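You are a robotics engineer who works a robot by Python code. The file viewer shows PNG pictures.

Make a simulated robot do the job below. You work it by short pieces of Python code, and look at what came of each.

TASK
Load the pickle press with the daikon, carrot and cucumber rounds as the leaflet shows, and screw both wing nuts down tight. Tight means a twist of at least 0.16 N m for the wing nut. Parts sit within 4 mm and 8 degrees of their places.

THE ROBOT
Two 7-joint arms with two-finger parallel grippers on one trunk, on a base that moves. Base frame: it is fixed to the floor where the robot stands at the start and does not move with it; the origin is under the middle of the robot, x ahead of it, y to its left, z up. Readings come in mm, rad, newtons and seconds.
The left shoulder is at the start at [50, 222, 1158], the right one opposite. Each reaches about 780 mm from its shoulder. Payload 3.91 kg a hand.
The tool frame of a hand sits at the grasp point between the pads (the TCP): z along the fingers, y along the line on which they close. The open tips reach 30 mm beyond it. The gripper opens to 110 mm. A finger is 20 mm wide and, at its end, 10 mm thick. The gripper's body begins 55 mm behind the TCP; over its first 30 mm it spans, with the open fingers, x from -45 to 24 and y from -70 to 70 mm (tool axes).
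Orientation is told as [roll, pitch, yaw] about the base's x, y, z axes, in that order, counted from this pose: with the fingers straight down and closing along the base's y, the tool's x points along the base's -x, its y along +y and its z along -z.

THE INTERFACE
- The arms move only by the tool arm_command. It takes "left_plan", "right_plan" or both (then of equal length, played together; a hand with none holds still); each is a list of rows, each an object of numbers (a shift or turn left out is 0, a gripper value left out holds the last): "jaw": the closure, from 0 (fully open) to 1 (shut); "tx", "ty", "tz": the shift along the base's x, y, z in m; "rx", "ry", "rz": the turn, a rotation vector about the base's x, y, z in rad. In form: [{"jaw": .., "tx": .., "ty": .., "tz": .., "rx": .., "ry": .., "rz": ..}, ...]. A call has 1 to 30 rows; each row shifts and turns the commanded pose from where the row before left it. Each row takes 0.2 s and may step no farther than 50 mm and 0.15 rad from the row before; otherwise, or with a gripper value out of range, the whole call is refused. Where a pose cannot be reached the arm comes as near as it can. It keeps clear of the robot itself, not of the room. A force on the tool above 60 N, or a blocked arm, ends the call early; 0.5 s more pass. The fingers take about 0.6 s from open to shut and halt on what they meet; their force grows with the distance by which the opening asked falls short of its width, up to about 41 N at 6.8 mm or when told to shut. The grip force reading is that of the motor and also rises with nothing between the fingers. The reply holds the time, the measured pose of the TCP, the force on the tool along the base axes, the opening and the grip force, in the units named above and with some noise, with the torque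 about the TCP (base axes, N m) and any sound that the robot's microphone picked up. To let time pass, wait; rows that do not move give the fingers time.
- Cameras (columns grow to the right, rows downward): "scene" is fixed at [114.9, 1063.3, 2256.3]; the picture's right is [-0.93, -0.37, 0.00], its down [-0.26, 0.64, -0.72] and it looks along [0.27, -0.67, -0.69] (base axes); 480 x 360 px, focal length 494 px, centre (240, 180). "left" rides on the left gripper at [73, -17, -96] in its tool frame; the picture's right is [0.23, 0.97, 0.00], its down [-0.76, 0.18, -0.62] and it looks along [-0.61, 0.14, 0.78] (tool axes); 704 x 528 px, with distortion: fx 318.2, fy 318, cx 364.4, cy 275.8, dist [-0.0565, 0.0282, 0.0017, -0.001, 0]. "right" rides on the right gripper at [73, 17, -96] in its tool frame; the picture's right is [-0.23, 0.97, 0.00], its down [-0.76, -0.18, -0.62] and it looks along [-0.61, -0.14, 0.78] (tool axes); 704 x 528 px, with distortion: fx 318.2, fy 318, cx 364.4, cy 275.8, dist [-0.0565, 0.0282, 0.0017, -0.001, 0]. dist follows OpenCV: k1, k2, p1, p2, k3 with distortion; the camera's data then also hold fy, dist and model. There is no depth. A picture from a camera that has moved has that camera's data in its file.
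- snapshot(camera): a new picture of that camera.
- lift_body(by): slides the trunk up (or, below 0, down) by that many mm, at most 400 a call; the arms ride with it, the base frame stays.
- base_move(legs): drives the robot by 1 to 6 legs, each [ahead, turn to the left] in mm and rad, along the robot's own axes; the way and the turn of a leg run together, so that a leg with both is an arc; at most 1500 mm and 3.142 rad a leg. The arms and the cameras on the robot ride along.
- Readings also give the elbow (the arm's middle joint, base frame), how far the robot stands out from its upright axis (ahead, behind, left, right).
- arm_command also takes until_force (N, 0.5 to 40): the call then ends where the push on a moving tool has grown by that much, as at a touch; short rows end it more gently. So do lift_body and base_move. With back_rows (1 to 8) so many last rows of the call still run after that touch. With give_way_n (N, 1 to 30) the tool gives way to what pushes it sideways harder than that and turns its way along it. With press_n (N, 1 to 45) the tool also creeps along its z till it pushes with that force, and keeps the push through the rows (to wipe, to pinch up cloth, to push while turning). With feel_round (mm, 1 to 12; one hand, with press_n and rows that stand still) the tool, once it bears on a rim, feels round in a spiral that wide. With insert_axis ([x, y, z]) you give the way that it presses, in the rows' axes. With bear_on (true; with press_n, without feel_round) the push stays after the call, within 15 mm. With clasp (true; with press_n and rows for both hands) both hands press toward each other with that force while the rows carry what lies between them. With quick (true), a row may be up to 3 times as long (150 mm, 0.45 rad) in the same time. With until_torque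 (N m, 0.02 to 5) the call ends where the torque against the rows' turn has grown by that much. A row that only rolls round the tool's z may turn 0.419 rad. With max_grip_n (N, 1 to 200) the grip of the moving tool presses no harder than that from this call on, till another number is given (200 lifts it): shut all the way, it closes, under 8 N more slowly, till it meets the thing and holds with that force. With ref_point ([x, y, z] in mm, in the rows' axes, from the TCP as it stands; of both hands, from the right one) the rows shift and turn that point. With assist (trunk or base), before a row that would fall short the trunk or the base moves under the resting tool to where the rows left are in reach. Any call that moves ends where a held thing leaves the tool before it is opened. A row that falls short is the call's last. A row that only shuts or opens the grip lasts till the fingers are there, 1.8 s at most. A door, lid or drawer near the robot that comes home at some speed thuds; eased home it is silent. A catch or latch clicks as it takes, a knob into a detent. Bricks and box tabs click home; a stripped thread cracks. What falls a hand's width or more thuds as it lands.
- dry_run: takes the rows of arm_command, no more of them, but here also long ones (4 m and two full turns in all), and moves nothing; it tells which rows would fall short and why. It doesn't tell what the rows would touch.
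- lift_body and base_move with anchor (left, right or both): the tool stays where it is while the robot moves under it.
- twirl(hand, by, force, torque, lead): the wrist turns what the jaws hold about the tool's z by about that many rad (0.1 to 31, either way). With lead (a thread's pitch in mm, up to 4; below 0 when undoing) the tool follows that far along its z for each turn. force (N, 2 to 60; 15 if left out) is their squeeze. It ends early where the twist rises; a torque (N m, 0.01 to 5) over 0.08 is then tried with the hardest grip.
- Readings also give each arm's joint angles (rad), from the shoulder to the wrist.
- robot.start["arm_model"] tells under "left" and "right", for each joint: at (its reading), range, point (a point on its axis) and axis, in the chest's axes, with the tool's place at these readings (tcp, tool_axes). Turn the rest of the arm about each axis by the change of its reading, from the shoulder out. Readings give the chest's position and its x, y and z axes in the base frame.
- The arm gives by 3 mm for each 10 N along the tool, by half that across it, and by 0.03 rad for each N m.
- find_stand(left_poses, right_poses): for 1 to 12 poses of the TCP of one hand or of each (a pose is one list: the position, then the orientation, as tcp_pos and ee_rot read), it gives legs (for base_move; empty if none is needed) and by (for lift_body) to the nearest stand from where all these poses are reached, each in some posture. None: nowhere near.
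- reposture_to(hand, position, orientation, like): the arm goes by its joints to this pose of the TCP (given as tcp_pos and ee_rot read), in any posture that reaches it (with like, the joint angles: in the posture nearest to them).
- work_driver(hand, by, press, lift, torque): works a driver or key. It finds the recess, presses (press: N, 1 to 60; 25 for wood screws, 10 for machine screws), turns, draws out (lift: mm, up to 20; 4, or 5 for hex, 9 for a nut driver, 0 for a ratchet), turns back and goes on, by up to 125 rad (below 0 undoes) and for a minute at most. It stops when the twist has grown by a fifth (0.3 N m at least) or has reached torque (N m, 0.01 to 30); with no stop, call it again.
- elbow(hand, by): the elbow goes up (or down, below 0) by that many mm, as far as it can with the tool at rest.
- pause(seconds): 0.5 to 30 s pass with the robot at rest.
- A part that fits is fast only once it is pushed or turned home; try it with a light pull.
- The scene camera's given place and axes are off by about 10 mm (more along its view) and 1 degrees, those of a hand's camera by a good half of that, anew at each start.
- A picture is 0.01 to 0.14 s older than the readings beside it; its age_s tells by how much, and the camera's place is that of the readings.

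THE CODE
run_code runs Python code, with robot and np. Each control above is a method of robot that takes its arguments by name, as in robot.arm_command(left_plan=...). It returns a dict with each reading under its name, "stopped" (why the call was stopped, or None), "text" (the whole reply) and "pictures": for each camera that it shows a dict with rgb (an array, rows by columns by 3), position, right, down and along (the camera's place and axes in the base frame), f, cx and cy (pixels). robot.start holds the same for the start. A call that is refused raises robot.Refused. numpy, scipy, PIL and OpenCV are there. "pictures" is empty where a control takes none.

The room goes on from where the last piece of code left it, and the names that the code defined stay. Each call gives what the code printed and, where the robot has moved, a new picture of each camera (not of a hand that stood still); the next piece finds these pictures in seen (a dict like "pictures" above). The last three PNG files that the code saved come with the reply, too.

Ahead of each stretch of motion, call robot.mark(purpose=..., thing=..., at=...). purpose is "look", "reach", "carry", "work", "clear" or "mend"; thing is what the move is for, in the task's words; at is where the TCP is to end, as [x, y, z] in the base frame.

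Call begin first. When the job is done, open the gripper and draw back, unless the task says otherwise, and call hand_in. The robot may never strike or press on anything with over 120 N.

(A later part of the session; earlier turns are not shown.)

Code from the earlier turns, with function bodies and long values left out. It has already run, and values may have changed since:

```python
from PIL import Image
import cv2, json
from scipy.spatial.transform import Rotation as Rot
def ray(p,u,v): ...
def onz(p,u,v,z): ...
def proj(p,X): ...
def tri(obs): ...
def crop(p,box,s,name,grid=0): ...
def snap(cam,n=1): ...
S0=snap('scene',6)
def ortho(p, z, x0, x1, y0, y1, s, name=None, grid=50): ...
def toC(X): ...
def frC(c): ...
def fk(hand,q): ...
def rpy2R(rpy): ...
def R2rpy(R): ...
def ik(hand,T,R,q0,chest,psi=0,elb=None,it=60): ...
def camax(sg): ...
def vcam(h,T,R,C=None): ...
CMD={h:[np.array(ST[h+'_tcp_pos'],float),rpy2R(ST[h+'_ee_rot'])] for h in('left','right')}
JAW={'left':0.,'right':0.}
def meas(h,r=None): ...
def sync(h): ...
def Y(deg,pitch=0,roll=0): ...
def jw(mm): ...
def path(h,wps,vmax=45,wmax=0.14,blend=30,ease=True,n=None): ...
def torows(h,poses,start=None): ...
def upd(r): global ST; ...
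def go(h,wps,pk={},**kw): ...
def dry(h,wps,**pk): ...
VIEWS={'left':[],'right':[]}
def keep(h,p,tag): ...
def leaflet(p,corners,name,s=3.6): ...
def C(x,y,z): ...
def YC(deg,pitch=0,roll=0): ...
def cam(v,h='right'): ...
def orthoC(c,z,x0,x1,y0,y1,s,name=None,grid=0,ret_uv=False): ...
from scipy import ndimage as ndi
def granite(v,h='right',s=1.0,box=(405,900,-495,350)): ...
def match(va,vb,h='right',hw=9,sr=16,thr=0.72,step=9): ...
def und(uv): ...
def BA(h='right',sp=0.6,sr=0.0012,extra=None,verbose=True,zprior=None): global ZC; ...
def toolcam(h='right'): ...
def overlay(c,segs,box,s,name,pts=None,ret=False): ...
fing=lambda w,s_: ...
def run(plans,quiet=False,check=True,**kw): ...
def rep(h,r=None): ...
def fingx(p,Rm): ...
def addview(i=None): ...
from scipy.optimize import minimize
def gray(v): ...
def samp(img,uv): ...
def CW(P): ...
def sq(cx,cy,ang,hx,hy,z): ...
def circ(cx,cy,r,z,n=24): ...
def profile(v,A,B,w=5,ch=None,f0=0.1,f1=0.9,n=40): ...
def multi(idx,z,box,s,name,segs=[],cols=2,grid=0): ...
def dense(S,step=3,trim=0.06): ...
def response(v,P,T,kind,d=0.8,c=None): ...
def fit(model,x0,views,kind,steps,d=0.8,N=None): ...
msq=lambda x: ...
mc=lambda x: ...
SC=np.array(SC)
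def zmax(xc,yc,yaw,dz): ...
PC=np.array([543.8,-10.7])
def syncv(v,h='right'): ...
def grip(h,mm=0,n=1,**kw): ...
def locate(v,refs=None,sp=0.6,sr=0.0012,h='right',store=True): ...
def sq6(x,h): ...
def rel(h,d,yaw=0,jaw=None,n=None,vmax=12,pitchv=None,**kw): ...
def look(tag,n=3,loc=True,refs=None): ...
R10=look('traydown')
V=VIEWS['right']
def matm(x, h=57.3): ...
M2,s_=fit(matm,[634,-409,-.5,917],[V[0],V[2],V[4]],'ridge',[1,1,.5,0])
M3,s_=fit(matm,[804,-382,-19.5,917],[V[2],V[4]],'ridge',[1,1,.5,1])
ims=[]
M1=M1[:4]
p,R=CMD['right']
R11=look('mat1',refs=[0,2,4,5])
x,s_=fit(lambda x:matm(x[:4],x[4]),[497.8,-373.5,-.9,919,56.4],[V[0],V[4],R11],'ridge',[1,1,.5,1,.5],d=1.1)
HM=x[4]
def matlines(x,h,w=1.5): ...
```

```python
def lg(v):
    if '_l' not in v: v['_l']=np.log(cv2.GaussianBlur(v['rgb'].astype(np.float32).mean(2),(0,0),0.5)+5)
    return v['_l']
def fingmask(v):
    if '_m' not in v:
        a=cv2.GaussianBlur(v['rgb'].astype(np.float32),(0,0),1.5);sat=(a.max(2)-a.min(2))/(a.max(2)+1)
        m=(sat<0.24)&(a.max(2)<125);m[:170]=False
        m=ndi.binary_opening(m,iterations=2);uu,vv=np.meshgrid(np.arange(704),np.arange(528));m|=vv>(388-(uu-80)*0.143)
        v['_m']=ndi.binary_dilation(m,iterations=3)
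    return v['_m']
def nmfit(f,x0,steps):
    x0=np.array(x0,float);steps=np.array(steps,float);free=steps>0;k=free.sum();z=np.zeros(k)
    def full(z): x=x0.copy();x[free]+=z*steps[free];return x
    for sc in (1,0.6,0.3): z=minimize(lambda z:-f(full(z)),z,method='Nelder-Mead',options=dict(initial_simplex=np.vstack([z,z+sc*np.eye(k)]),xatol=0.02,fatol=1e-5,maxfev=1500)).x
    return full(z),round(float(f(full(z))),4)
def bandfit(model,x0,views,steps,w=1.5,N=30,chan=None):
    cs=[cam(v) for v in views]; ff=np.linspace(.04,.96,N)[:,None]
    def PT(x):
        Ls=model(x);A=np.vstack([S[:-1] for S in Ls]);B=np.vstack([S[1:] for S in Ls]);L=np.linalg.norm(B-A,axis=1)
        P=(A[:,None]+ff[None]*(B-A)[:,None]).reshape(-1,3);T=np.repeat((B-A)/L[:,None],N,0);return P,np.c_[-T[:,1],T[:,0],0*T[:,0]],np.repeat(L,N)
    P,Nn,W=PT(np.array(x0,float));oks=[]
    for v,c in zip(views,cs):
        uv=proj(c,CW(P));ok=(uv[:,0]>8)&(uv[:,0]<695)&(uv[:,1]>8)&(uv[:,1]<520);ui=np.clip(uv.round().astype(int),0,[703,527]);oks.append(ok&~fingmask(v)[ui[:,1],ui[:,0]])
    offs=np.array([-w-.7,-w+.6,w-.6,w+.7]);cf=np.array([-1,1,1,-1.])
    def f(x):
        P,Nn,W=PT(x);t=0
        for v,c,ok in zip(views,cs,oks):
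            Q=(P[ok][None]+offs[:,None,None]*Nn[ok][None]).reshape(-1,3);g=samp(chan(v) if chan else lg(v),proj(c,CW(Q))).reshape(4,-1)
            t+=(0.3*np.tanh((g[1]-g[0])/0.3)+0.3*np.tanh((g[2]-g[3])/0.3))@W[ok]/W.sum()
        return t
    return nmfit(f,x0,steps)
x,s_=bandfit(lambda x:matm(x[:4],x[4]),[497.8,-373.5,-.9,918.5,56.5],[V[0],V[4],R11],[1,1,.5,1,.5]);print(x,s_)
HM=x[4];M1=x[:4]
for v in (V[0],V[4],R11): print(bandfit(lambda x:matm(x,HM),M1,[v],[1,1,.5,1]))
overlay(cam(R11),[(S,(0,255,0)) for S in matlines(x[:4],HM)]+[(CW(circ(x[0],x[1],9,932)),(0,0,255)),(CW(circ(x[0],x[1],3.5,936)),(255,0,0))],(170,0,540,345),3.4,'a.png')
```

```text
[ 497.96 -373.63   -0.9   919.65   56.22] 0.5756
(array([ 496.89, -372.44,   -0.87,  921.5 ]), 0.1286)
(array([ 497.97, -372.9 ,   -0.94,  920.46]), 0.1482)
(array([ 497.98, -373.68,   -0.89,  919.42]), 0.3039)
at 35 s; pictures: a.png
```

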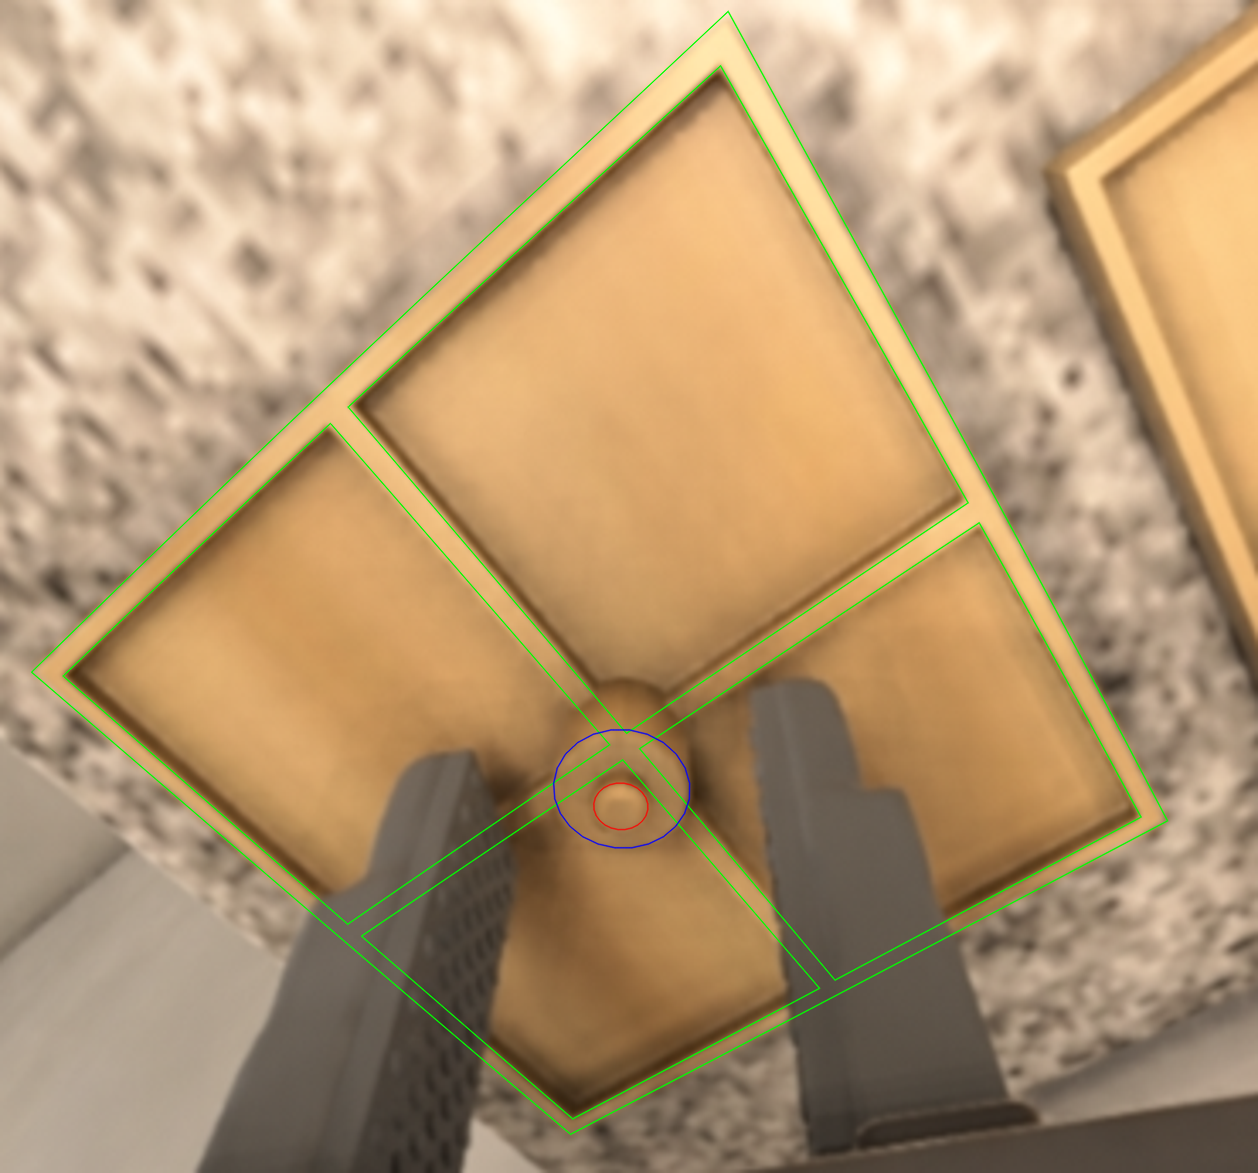

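```python
r=rel('right',(-1.7,-0.9,-11.8),jaw=jw(26),n=2)
r=grip('right',0,max_grip_n=30)
if 14<r['right_grip_width']<20:
    syncv_off=None
    robot.mark(purpose="carry",thing="first mat",at=C(*PC,969).tolist())
    p0=toC(CMD['right'][0])
    r=go('right',[(C(p0[0],p0[1],1000),),(C(642,-195,1035),),(C(642,-14,1035),),(C(PC[0]-1.7,PC[1]-0.4,1020),YC(-114.4)),(C(PC[0]-1.7,PC[1]-0.4,992),)],pk=dict(blend=28,vmax=40))
    R12=look('mat1over')
```

```text
right: t=36.0 tcpC=[497.9, -375.2, 952.4] cmdC=[496.3, -374.1, 954.2] rotC=[0.0, 0.2, -114.8] FC=[0.6, -0.2, 0.3] TC=[0.01, -0.01, -0.02] w=26.2 gf=0.1 q=[1.91, 2.2, -1.94, 1.88, -1.78, 1.54, -1.03] elbC=[210.0, -389.0, 1156.0] chestz=1214.9 stop=None
right: t=37.3 tcpC=[497.9, -375.4, 952.6] cmdC=[496.3, -374.1, 954.2] rotC=[0.0, 0.2, -114.8] FC=[0.6, -1.2, -0.1] TC=[0.0, -0.01, -0.03] w=16.9 gf=24.0 q=[1.91, 2.2, -1.94, 1.88, -1.78, 1.54, -1.03] elbC=[210.0, -389.0, 1156.0] chestz=1214.8 stop=None
right: t=40.9 tcpC=[543.4, -9.4, 990.4] cmdC=[542.1, -11.1, 992.0] rotC=[0.4, -0.1, -114.4] FC=[0.3, -0.3, -1.3] TC=[-0.04, -0.01, 0.01] w=16.9 gf=24.4 q=[1.78, 1.13, -1.94, 2.18, -1.6, 1.37, 0.28] elbC=[482.0, -288.0, 1240.0] chestz=1215.2 stop=None
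located 186 dT C [-0.56 -1.06  0.75] dR [0.13 0.06 0.03] res 0.24
at 41 s; pictures: scene, right
```

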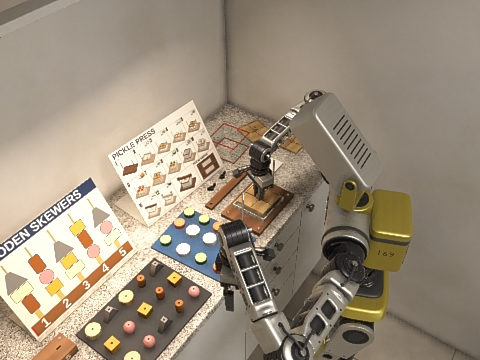

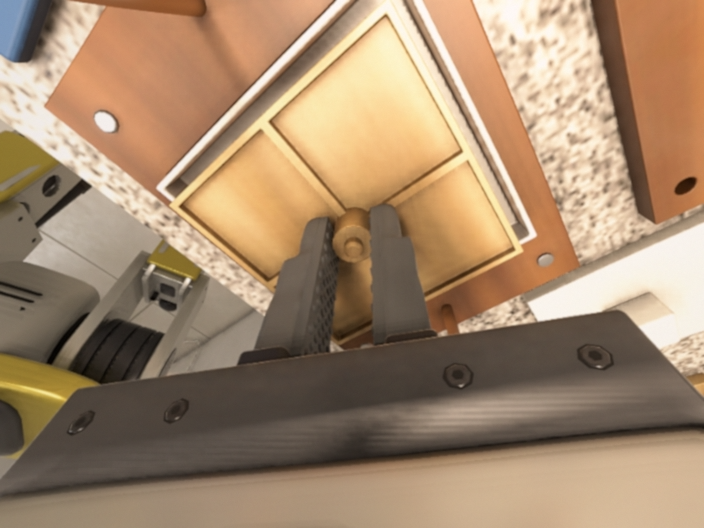

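```python
def tcpv(v): return toC(v['tcp']+v.get('dT',0))
t=tcpv(R12)
xm,s_=bandfit(lambda x:matm(x,HM),[t[0],t[1],-.4,t[2]-33,0,0],[R12],[1,1,.5,1,.5,.5]);print('mat',xm,s_,'rel',xm[[0,1,3]]-t)
def trayvis(x):
    S=sq(x[0],x[1],x[2],66.17,66.17,x[3]); return [S[[3,4]],S[[0,1]],np.array([S[3],S[3]+(S[2]-S[3])*0.12]),np.array([S[1],S[1]+(S[2]-S[1])*0.08])]
xt,s_=bandfit(trayvis,[543.6,-10.4,-.2,943.3],[R12],[1,1,.5,0],w=1.2);print('tray',xt,s_)
overlay(cam(R12),[(S,(0,255,0)) for S in matlines(xm,HM)]+[(CW(sq(*xt[:3],67.3,67.3,xt[3])),(0,0,255)),(CW(sq(*xt[:3],65,65,xt[3])),(0,0,255))]+[(CW(circ(*s[:2],4.2,928)),(255,0,0)) for s in SC],(80,0,600,345),2.9,'a.png')
```

```text
mat [542.96 -10.76  -0.5  958.64  -0.27  -0.57] 0.2997 rel [  0.12  -0.33 -32.51]
tray [543.01 -11.12  -0.15 943.3 ] 0.4482
at 41 s; pictures: a.png
```

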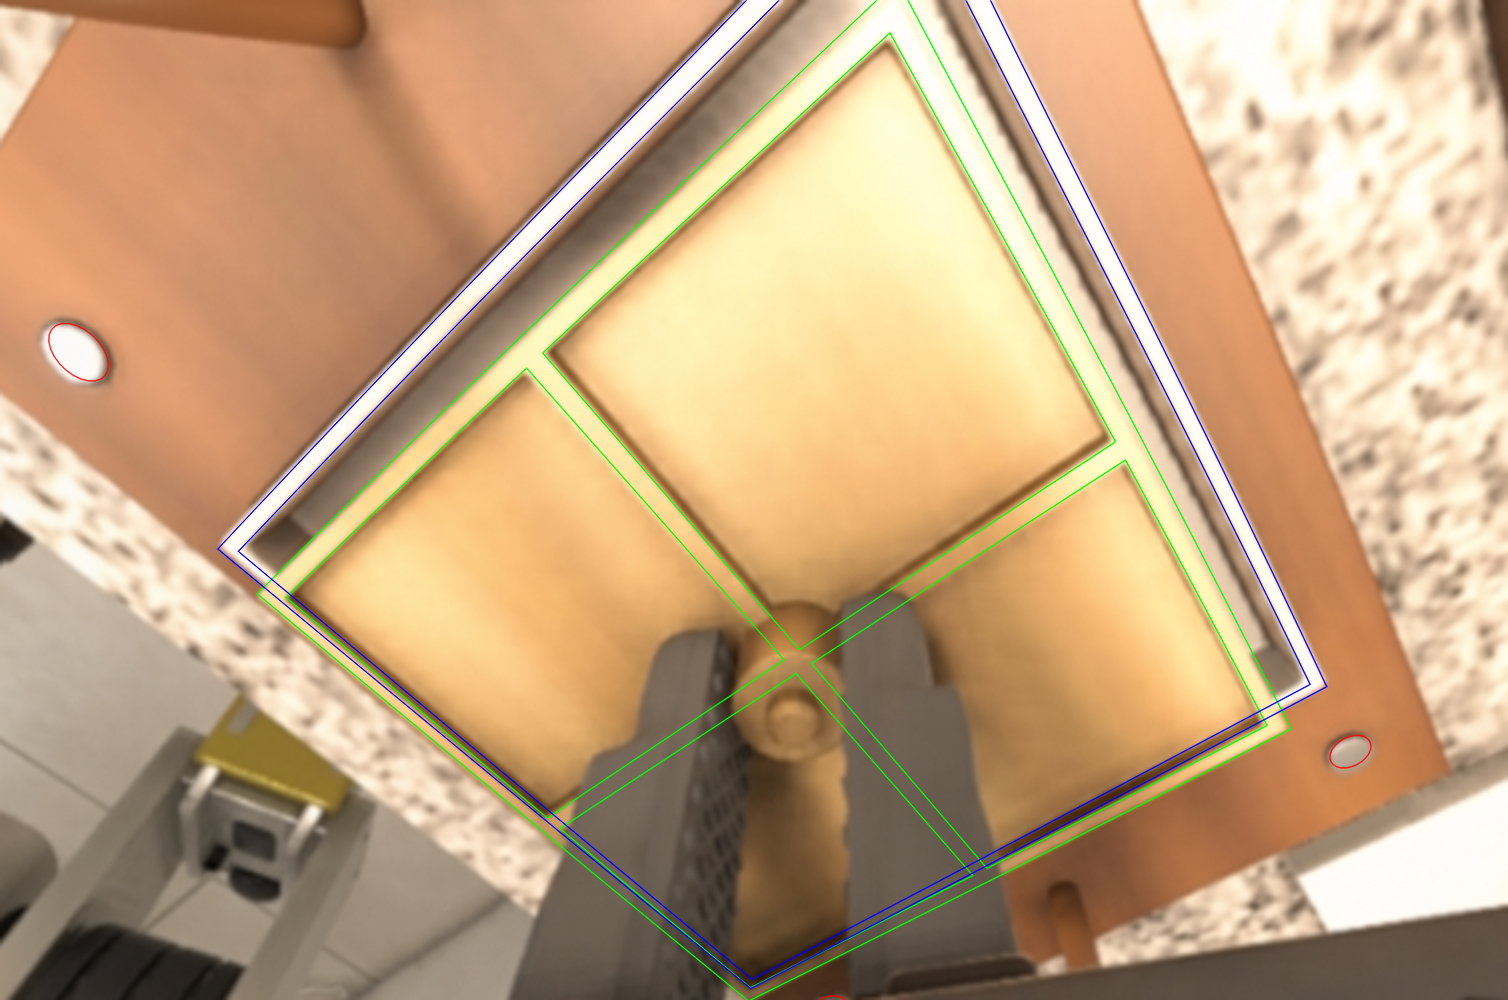

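```python
def down(h,d,total,fine=8,F=4,yaw=0,step=1.5):
    p,R=CMD[h];R=Rot.from_rotvec([0,0,np.radians(yaw)]).as_matrix()@R;j=JAW[h];zs=[];z=0
    while z<total-fine-1e-6: z=min(z+5,total-fine);zs.append(z)
    while z<total-1e-6: z=min(z+step,total);zs.append(z)
    return run({h:[(p+C(d[0],d[1],-z),R,j) for z in zs]},until_force=F)
r=down('right',(0.1,-0.3),26,fine=9,yaw=0.3)
R13=look('mat1down')
t=tcpv(R13)
xm,s_=bandfit(lambda x:matm(x,HM),[t[0],t[1]-.3,-.2,t[2]-32.5,0,0],[R13],[1,1,.5,1,.5,.5]);print('mat',xm,s_,'rel',xm[[0,1,3]]-t)
```

```text
right: t=43.4 tcpC=[542.2, -11.8, 968.9] cmdC=[542.2, -11.8, 968.9] rotC=[0.2, 0.1, -113.9] FC=[-0.3, -0.6, 0.4] TC=[-0.04, 0.02, -0.02] w=16.9 gf=23.9 q=[1.77, 1.12, -2.0, 2.17, -1.65, 1.31, 0.28] elbC=[484.0, -283.0, 1234.0] chestz=1213.5 stop=stopped in row 10 (right hand): the force on the tool changed by as much as was asked; the commanded pose now lies on the row's line, as far along as the tool got
   ["stopped in row 10 (right hand): the force on the tool changed by as much as was asked; the commanded pose now lies on the row's line, as far along as the tool got"]
located 147 dT C [0.6 0.6 0.3] dR [0.05 0.01 0.03] res 0.2
mat [542.85 -11.56  -0.01 936.73   0.31   0.01] 0.2939 rel [  0.04  -0.36 -32.48]
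at 43 s; pictures: scene, right
```

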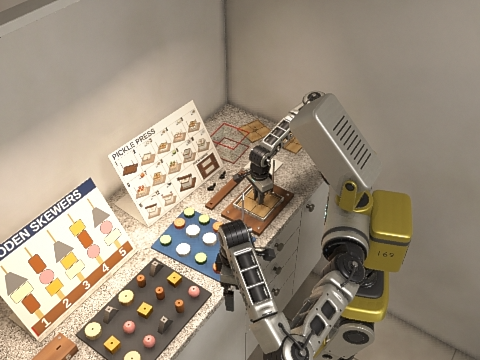

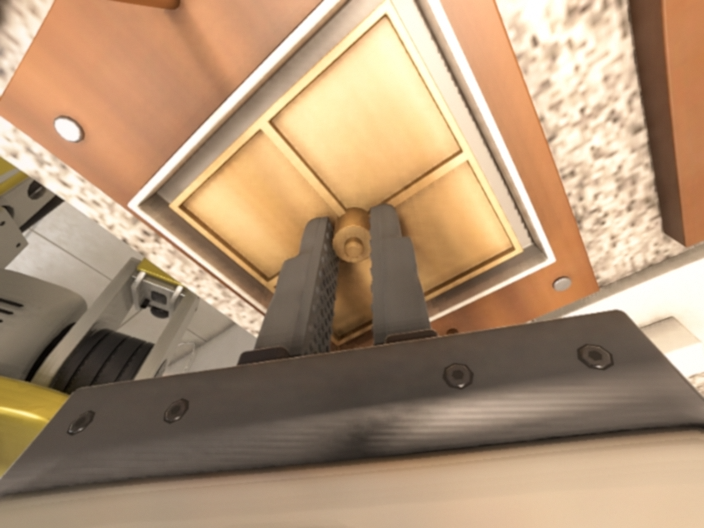

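```python
V=VIEWS['right'];STK=np.array([542.9,-11.4])
multi([1,2],928,(445,780,120,360),3.2,'a.png',grid=0)
crop(V[1],(290,140,520,330),6,'b.png',10)
```

```text
at 43 s; pictures: a.png, b.png
```

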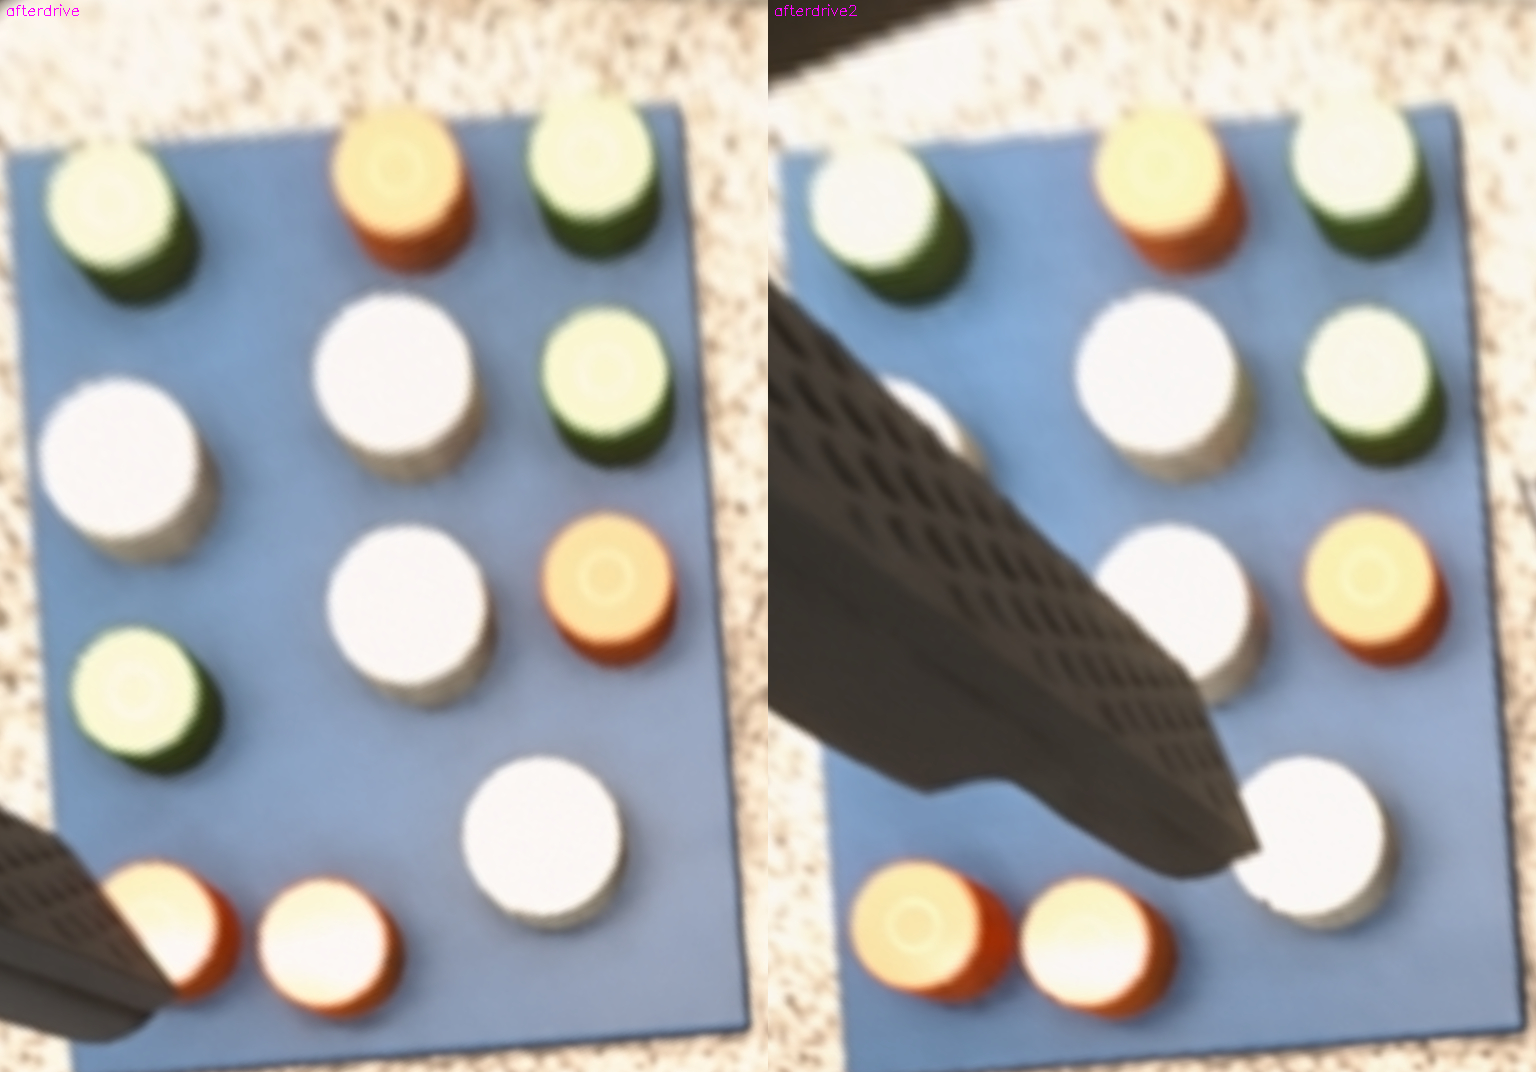

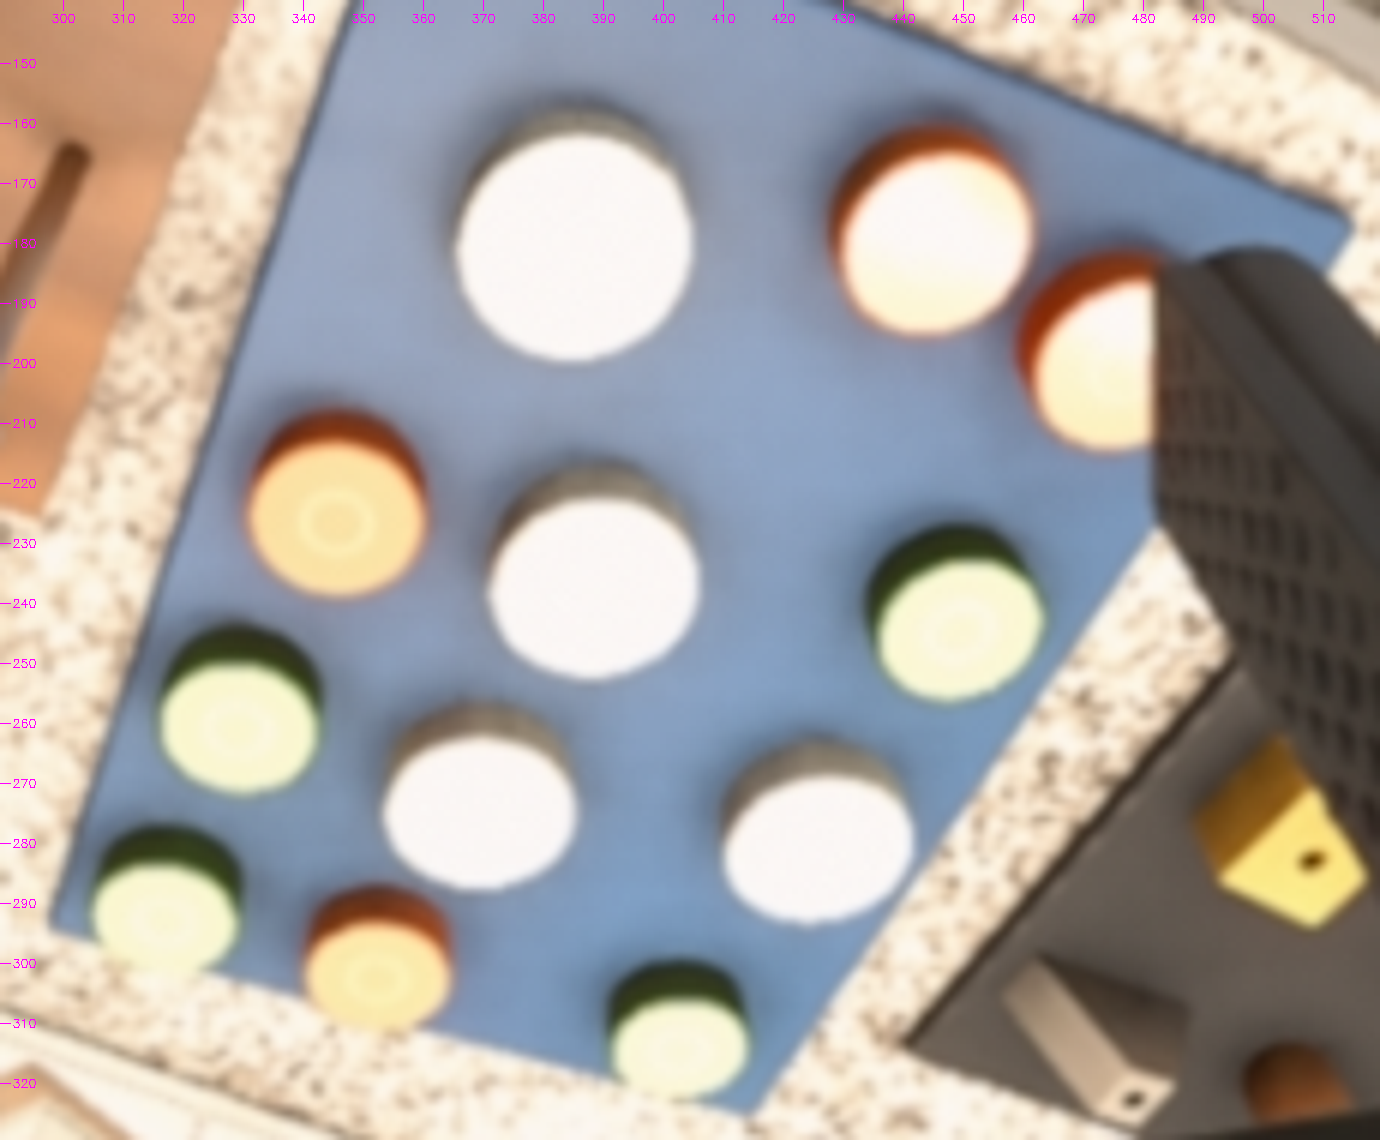

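```python
def circfit(x0,views,steps,d=0.7,sign=1,N=72,chan=None):
    cs=[cam(v) for v in views];t=np.linspace(0,2*np.pi,N,endpoint=False);U=np.c_[np.cos(t),np.sin(t),0*t];oks=[]
    for v,c in zip(views,cs):
        uv=proj(c,CW(np.array([x0[0],x0[1],x0[3]])+U*x0[2]));ok=(uv[:,0]>6)&(uv[:,0]<697)&(uv[:,1]>6)&(uv[:,1]<520);ui=np.clip(uv.round().astype(int),0,[703,527]);oks.append(ok&~fingmask(v)[ui[:,1],ui[:,0]])
    def f(x):
        o=np.array([x[0],x[1],x[3]]);tt=0
        for v,c,ok in zip(views,cs,oks):
            if not ok.any(): continue
            g=chan(v) if chan else gray(v)
            a=samp(g,proj(c,CW(o+U[ok]*(x[2]-d))));b=samp(g,proj(c,CW(o+U[ok]*(x[2]+d))))
            e=(a-b) if a.ndim==1 else ((a-b).mean(1) if sign else np.linalg.norm(a-b,axis=1))
            tt+=np.tanh((sign or 1)*e/40).sum()/N
        return tt
    return nmfit(f,x0,steps)
px={'D1':(543,835),'D2':(408,604),'D3':(393,372),'D4':(120,457),'C1':(607,577),'C2':(324,943),'C3':(152,926),'C4':(397,171),'K1':(605,372),'K2':(591,156),'K3':(135,691),'K4':(111,206)}
RD={}
for k,(u,w) in px.items():
    x0=[780-w/3.2-1,360-u/3.2-.4,24.5 if k[0]=='D' else 19.8,930]
    x,s_=circfit(x0,[V[1],V[2],V[0]] if k in('C2','C3') else [V[1],V[2]],[1,1,.5,1.5 if k in('C2','C3','C1','K1','D3') else 0],d=1.0);RD[k]=x;print(k,x,s_)
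```

```text
D1 [518.11 190.73  24.39 930.  ] 1.5359
D2 [590.32 232.66  24.24 930.  ] 1.2374
D3 [656.3  233.7   24.08 937.91] 1.5836
D4 [635.44 321.98  24.43 930.  ] 0.9276
C1 [593.41 168.38  19.21 938.83] 1.5582
C2 [482.8  255.03  19.28 937.87] 2.6193
C3 [488.56 307.58  19.29 936.68] 1.9541
C4 [724.06 235.95  19.33 930.  ] 1.0626
K1 [656.12 168.97  18.68 939.13] 1.5917
K2 [728.78 175.53  18.87 930.  ] 1.213
K3 [563.08 316.82  19.16 930.  ] 0.8721
K4 [713.96 325.01  18.91 930.  ] 1.3254
at 43 s; pictures: none, as the robot has not moved
```

```python
for k,x in RD.items():
    c=toC(cam(V[1])['position']); xy=c[:2]+(x[:2]-c[:2])*(c[2]-938)/(c[2]-x[3])
    x,s_=circfit([*xy,x[2],938],[V[1],V[2]]+([V[0]] if k in('C2','C3') else []),[1,1,.5,0],d=1.0);RD[k]=x;print(k,x,s_)
print(toC(cam(V[1])['position']),toC(cam(V[2])['position']))
for k in ('K1','K2','K4','C4','C1','K3'):
    x=RD[k];c=cam(V[1]);cp=toC(c['position']);dd=(cp[:2]-x[:2]);a0=np.arctan2(dd[1],dd[0]);t=a0+np.linspace(-.7,.7,20)
    zs=np.arange(912,936,.25);g=gray(V[1])[...,2]
    pr=np.array([samp(g,proj(c,CW(np.c_[x[0]+(x[2]+.6)*np.cos(t),x[1]+(x[2]+.6)*np.sin(t),np.full(20,z)]))).mean() for z in zs]);gr=np.gradient(pr);print(k,'bottom z',zs[gr.argmin()])
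overlay(cam(V[2]),[(CW(circ(*x[:4])),(255,0,0)) for x in RD.values()]+[(CW(circ(*x[:3],922)),(0,0,255)) for x in RD.values()],(385,120,615,330),5.5,'a.png')
```

```text
D1 [515.45 188.5   23.95 938.  ] 1.5257
D2 [585.99 229.41  23.9  938.  ] 1.278
D3 [656.23 233.66  24.08 938.  ] 1.5338
D4 [630.4  317.19  24.08 938.  ] 0.8674
C1 [593.84 168.62  19.27 938.  ] 1.5578
C2 [482.76 254.95  19.27 938.  ] 2.6192
C3 [488.06 306.56  19.25 938.  ] 1.9478
C4 [717.14 232.46  18.99 938.  ] 1.0909
K1 [656.93 169.31  18.75 938.  ] 1.6177
K2 [721.73 173.35  18.44 938.  ] 1.2525
K3 [559.49 312.37  18.77 938.  ] 0.8772
K4 [707.34 319.63  18.61 938.  ] 1.3555
[ 391.11  102.82 1314.77] [ 386.13   31.83 1314.55]
K1 bottom z 921.25
K2 bottom z 922.5
K4 bottom z 922.25
C4 bottom z 923.5
C1 bottom z 923.0
K3 bottom z 921.5
at 43 s; pictures: a.png
```

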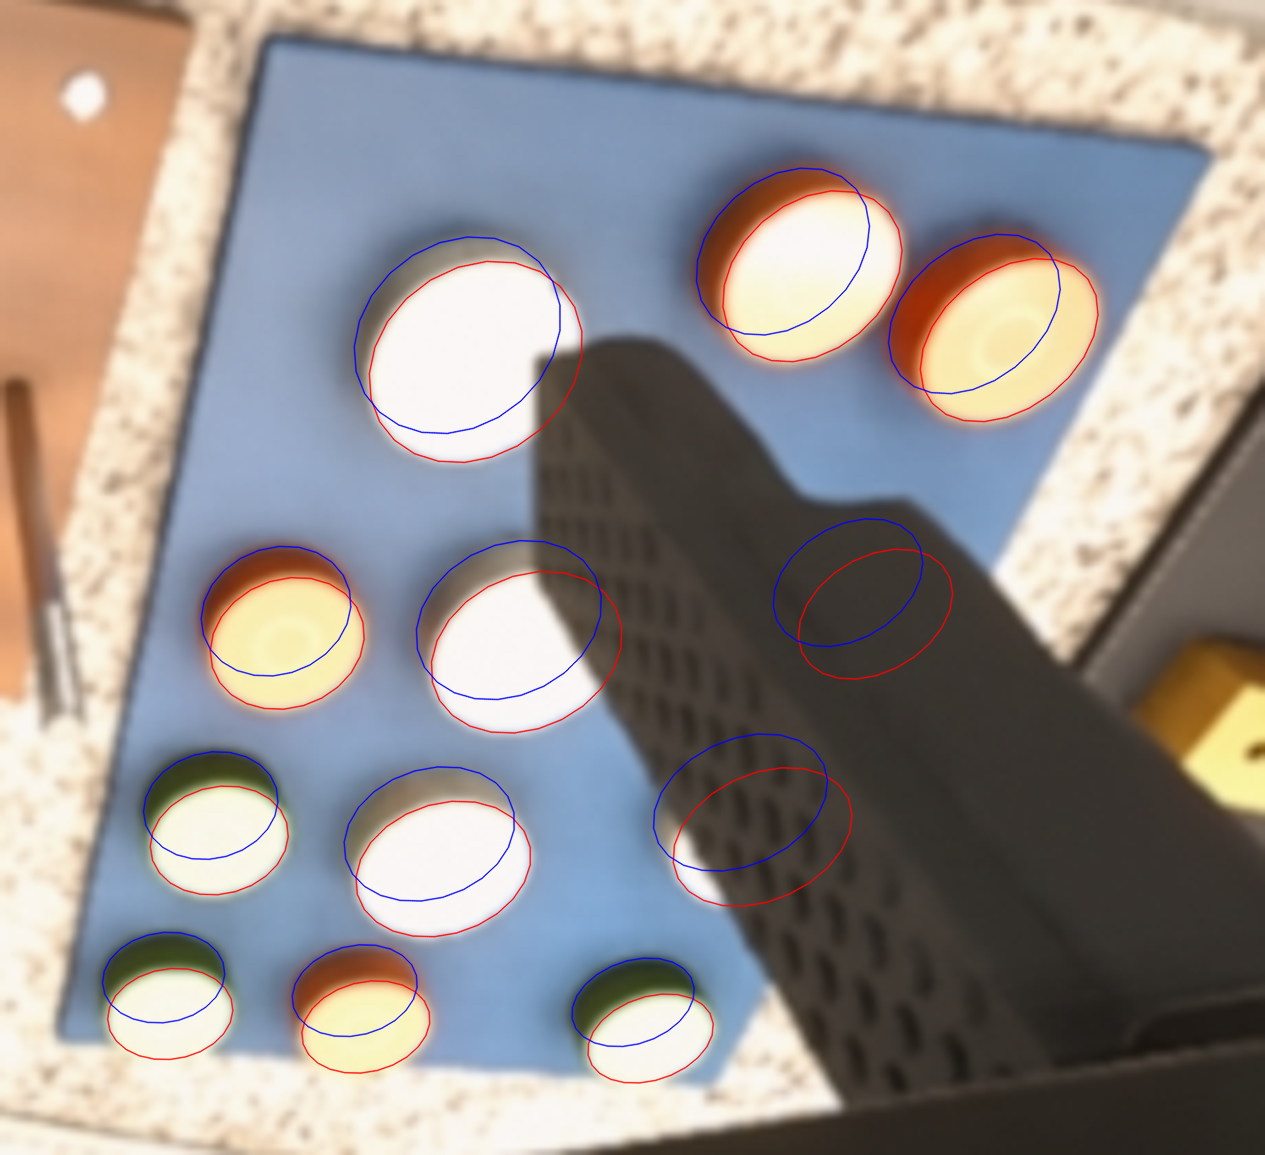

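```python
c=toolcam()
for nm,(u,v) in dict(lowL=(80,388),lowR=(623,310),upL=(0,492),upR=(703,425),carr=(683,335),carr2=(645,298)).items():
    o,d=ray(c,u,v);print(nm,'on z=-55',(o+d*(-55-o[2])/d[2]).round(1),' on x=24',(o+d*(24-o[0])/d[0]).round(1),' on x=20',(o+d*(20-o[0])/d[0]).round(1))
S2=snap('scene',8)
def boxl(x0,x1,y0,y1,z0,z1):
    a=np.array([[x0,y0],[x1,y0],[x1,y1],[x0,y1],[x0,y0]],float)
    return [np.c_[a,np.full(5,z0)],np.c_[a,np.full(5,z1)]]+[np.array([[*p,z0],[*p,z1]]) for p in a[:4]]
a=overlay(S2,[],(235,130,290,205),13,None,ret=True)
b=overlay(S0,[],(305,100,360,175),13,None,ret=True)
Image.fromarray(np.hstack([a,b])).save('a.png')
crop(S2,(205,240,295,335),10,'b.png')
```

```text
lowL on z=-55 [ 22.7 -53.2 -55. ]  on x=24 [ 24.  -51.2 -56. ]  on x=20 [ 20.  -57.6 -52.7]
lowR on z=-55 [ 22.3  54.8 -55. ]  on x=24 [ 24.   53.6 -56.4]  on x=20 [ 20.   56.6 -53.1]
upL on z=-55 [ -22.2 -122.8  -55. ]  on x=24 [ 24.  -49.7 -74.3]  on x=20 [ 20.  -56.  -72.6]
upR on z=-55 [-25.1  85.2 -55. ]  on x=24 [ 24.   51.  -74.9]  on x=20 [ 20.   53.7 -73.3]
carr on z=-55 [ 13.   67.4 -55. ]  on x=24 [ 24.   58.  -62.5]  on x=20 [ 20.   61.4 -59.8]
carr2 on z=-55 [ 24.5  57.7 -55. ]  on x=24 [ 24.   58.1 -54.6]  on x=20 [ 20.   61.5 -51.1]
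at 43 s; pictures: a.png, b.png
```

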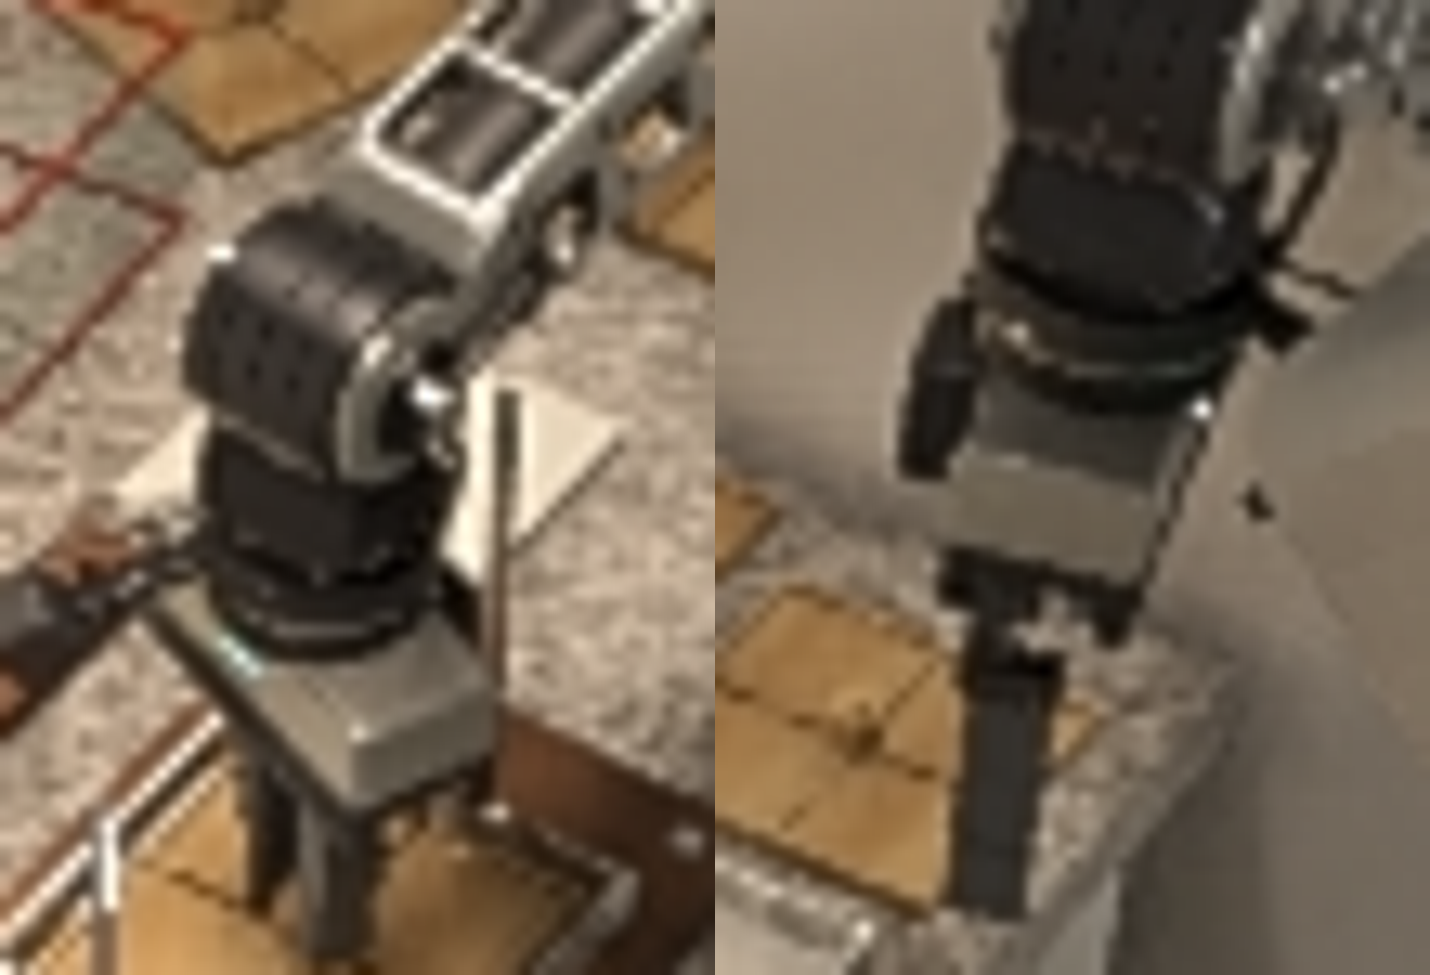

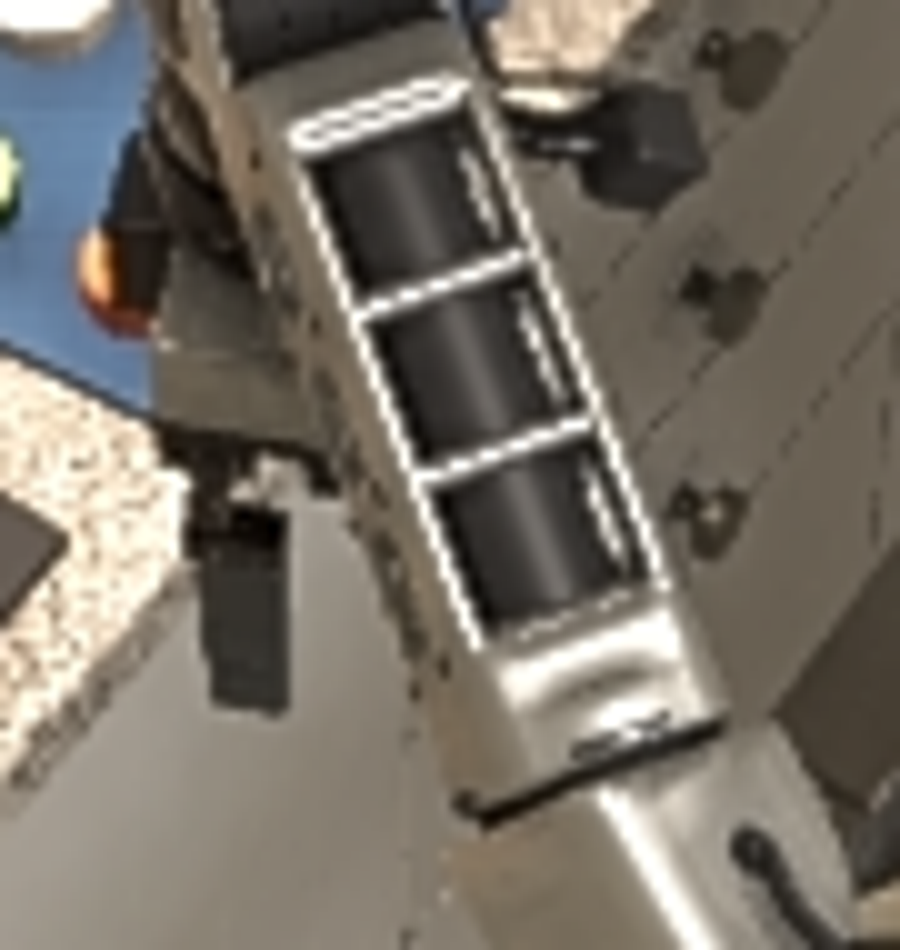

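```python
RAD={'D':24.5,'C':20,'K':19.7}
LEFT=set(RD)
def fclear(k,yaw,slack=6):
    a=np.radians(yaw);ty=np.array([-np.sin(a),np.cos(a)]);tx=np.array([np.cos(a),np.sin(a)]);r0=RAD[k[0]];best=99
    for o in LEFT-{k}:
        d=RD[o][:2]-RD[k][:2];x,y_=abs(d@tx),abs(d@ty)
        best=min(best,np.hypot(max(0,x-10),max(0,y_-(r0+slack+11),r0-y_))-RAD[o[0]])
    return round(best,1)
for k in sorted(LEFT): print(k,[(y_,fclear(k,y_)) for y_ in (-180,-160,-135,-110,-90,-70,-45,-20)])
def off():
    "offset of true hand (vision-located) from my commanded pose"
    return tcpv(VIEWS['right'][-1])-toC(CMD['right'][0])
def release(w,n=2):
    p,R=CMD['right']; return run({'right':[(p,R,jw(w))]*n},quiet=True,check=False)
def topick(k,yaw,via,ztr=1035,pitch=0,slack=6.5,zg=958.5):
    x,y_=RD[k][:2];p=toC(CMD['right'][0]);R=YC(yaw,pitch);w=jw(2*RAD[k[0]]+2*slack)
    tip=np.array([x,y_,zg-25.]);g=tip-toC(R[:,2])*25 if pitch else np.array([x,y_,zg])
    up=-toC(R[:,2]) if pitch else np.array([0,0,1.])
    wps=[(C(p[0],p[1],ztr),None,JAW['right'])]+[(C(*v,ztr+3),) for v in via]
    R0_=CMD['right'][1];n=len(via)+1;rv=Rot.from_matrix(R@R0_.T).as_rotvec()
    pts=[p[:2]]+[np.array(v) for v in via]+[g[:2]];cl=np.cumsum([np.linalg.norm(b-a) for a,b in zip(pts[:-1],pts[1:])]);
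    for i in range(len(via)): wps[i+1]=(wps[i+1][0],Rot.from_rotvec(rv*cl[i]/cl[-1]).as_matrix()@R0_,JAW['right']+(w-JAW['right'])*cl[i]/cl[-1])
    wps+=[(C(*(g+up*50)),R,w),(C(*g),)]
    robot.mark(purpose="reach",thing={'D':'daikon round','C':'carrot round','K':'cucumber round'}[k[0]],at=C(*g).tolist())
    return go('right',wps,pk=dict(blend=25))
syncv(R13)
robot.mark(purpose="clear",thing="first mat",at=C(*STK,1035).tolist())
release(28)
r=topick('D2',-135,[(605,70)])
v=look('D2',refs=[1,2])
```

```text
C1 [(-180, np.float64(-0.7)), (-160, np.float64(-1.4)), (-135, np.float64(5.3)), (-110, np.float64(5.5)), (-90, np.float64(6.4)), (-70, np.float64(5.3)), (-45, np.float64(14.0)), (-20, np.float64(0.7))]
C2 [(-180, np.float64(-5.4)), (-160, np.float64(-4.1)), (-135, np.float64(10.2)), (-110, np.float64(19.9)), (-90, np.float64(24.1)), (-70, np.float64(16.7)), (-45, np.float64(3.0)), (-20, np.float64(-6.4))]
C3 [(-180, np.float64(-5.4)), (-160, np.float64(-4.1)), (-135, np.float64(10.2)), (-110, np.float64(14.8)), (-90, np.float64(14.7)), (-70, np.float64(13.6)), (-45, np.float64(3.0)), (-20, np.float64(-6.4))]
C4 [(-180, np.float64(2.4)), (-160, np.float64(1.3)), (-135, np.float64(8.5)), (-110, np.float64(-1.7)), (-90, np.float64(-0.6)), (-70, np.float64(-1.3)), (-45, np.float64(9.8)), (-20, np.float64(2.6))]
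D1 [(-180, np.float64(13.7)), (-160, np.float64(12.1)), (-135, np.float64(11.8)), (-110, np.float64(19.0)), (-90, np.float64(17.9)), (-70, np.float64(14.5)), (-45, np.float64(14.4)), (-20, np.float64(22.7))]
D2 [(-180, np.float64(-0.7)), (-160, np.float64(-1.4)), (-135, np.float64(8.3)), (-110, np.float64(4.8)), (-90, np.float64(4.2)), (-70, np.float64(3.3)), (-45, np.float64(13.8)), (-20, np.float64(2.3))]
D3 [(-180, np.float64(3.2)), (-160, np.float64(2.6)), (-135, np.float64(12.3)), (-110, np.float64(-1.2)), (-90, np.float64(-0.6)), (-70, np.float64(-0.6)), (-45, np.float64(13.8)), (-20, np.float64(2.9))]
D4 [(-180, np.float64(20.4)), (-160, np.float64(21.3)), (-135, np.float64(22.7)), (-110, np.float64(10.4)), (-90, np.float64(9.7)), (-70, np.float64(8.8)), (-45, np.float64(19.0)), (-20, np.float64(26.8))]
K1 [(-180, np.float64(3.2)), (-160, np.float64(2.1)), (-135, np.float64(11.7)), (-110, np.float64(5.5)), (-90, np.float64(6.4)), (-70, np.float64(5.3)), (-45, np.float64(12.4)), (-20, np.float64(2.2))]
K2 [(-180, np.float64(2.4)), (-160, np.float64(1.3)), (-135, np.float64(9.7)), (-110, np.float64(8.1)), (-90, np.float64(8.4)), (-70, np.float64(7.2)), (-45, np.float64(15.1)), (-20, np.float64(2.6))]
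K3 [(-180, np.float64(24.6)), (-160, np.float64(25.8)), (-135, np.float64(20.2)), (-110, np.float64(9.5)), (-90, np.float64(9.7)), (-70, np.float64(8.5)), (-45, np.float64(15.9)), (-20, np.float64(29.4))]
K4 [(-180, np.float64(30.5)), (-160, np.float64(29.7)), (-135, np.float64(24.3)), (-110, np.float64(14.9)), (-90, np.float64(15.7)), (-70, np.float64(14.5)), (-45, np.float64(22.4)), (-20, np.float64(30.9))]
right: t=46.6 tcpC=[586.1, 228.2, 957.3] cmdC=[586.0, 229.4, 958.5] rotC=[0.1, 0.2, -135.2] FC=[0.1, -0.6, 0.2] TC=[0.01, 0.04, 0.01] w=61.9 gf=0.1 q=[1.61, 0.28, -1.86, 1.4, -1.49, 1.3, 0.72] elbC=[547.0, -49.0, 1222.0] chestz=1216.8 stop=None
located 40 dT C [-0.99 -0.85  1.3 ] dR [-0.06  0.01  0.  ] res 0.24
at 47 s; pictures: scene, right
```

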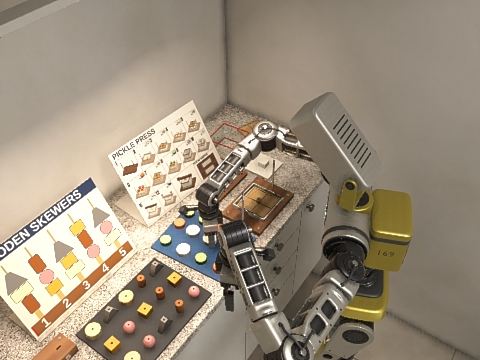

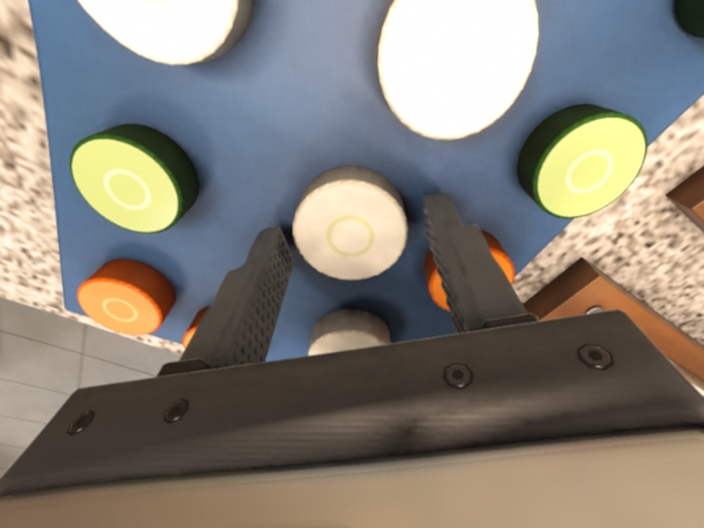

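```python
print(tcpv(v))
for k in ('D2','K3','K1','D3','C3'):
    x,s_=circfit(RD[k],[v,V[1],V[2]],[1,1,.5,1],d=0.8,sign=0 if k=='D2' else 1);print(k,x,s_)
    print('   only',circfit(x,[v],[1,1,.5,0],d=0.6,sign=0 if k=='D2' else 1))
overlay(cam(v),[(CW(circ(*x[:2],RAD[k[0]],938)),(255,0,0)) for k,x in RD.items() if k in('D2','K3','K1','D3','C3','D1')]+[(CW(circ(*x[:2],RAD[k[0]],922)),(0,255,255)) for k,x in RD.items() if k in('D2','K3','K1','D3','C3','D1')],(50,0,660,360),2.5,'a.png')
```

```text
[585.09 227.31 958.6 ]
D2 [586.88 229.87  23.84 936.8 ] 1.9056
   only (array([586.61, 229.82,  23.77, 936.8 ]), 0.2498)
K3 [559.71 312.7   18.7  937.54] 1.7632
   only (array([559.52, 312.82,  18.55, 937.54]), 0.9848)
K1 [657.54 169.48  18.67 937.1 ] 2.4347
   only (array([657.62, 169.14,  18.53, 937.1 ]), 0.9418)
D3 [657.46 234.34  24.15 936.31] 2.0627
   only (array([657.44, 234.11,  23.88, 936.31]), 0.6619)
C3 [488.03 306.59  19.29 938.63] 1.7101
   only (array([488.08, 306.56,  19.39, 938.63]), 0.3907)
at 47 s; pictures: a.png
```

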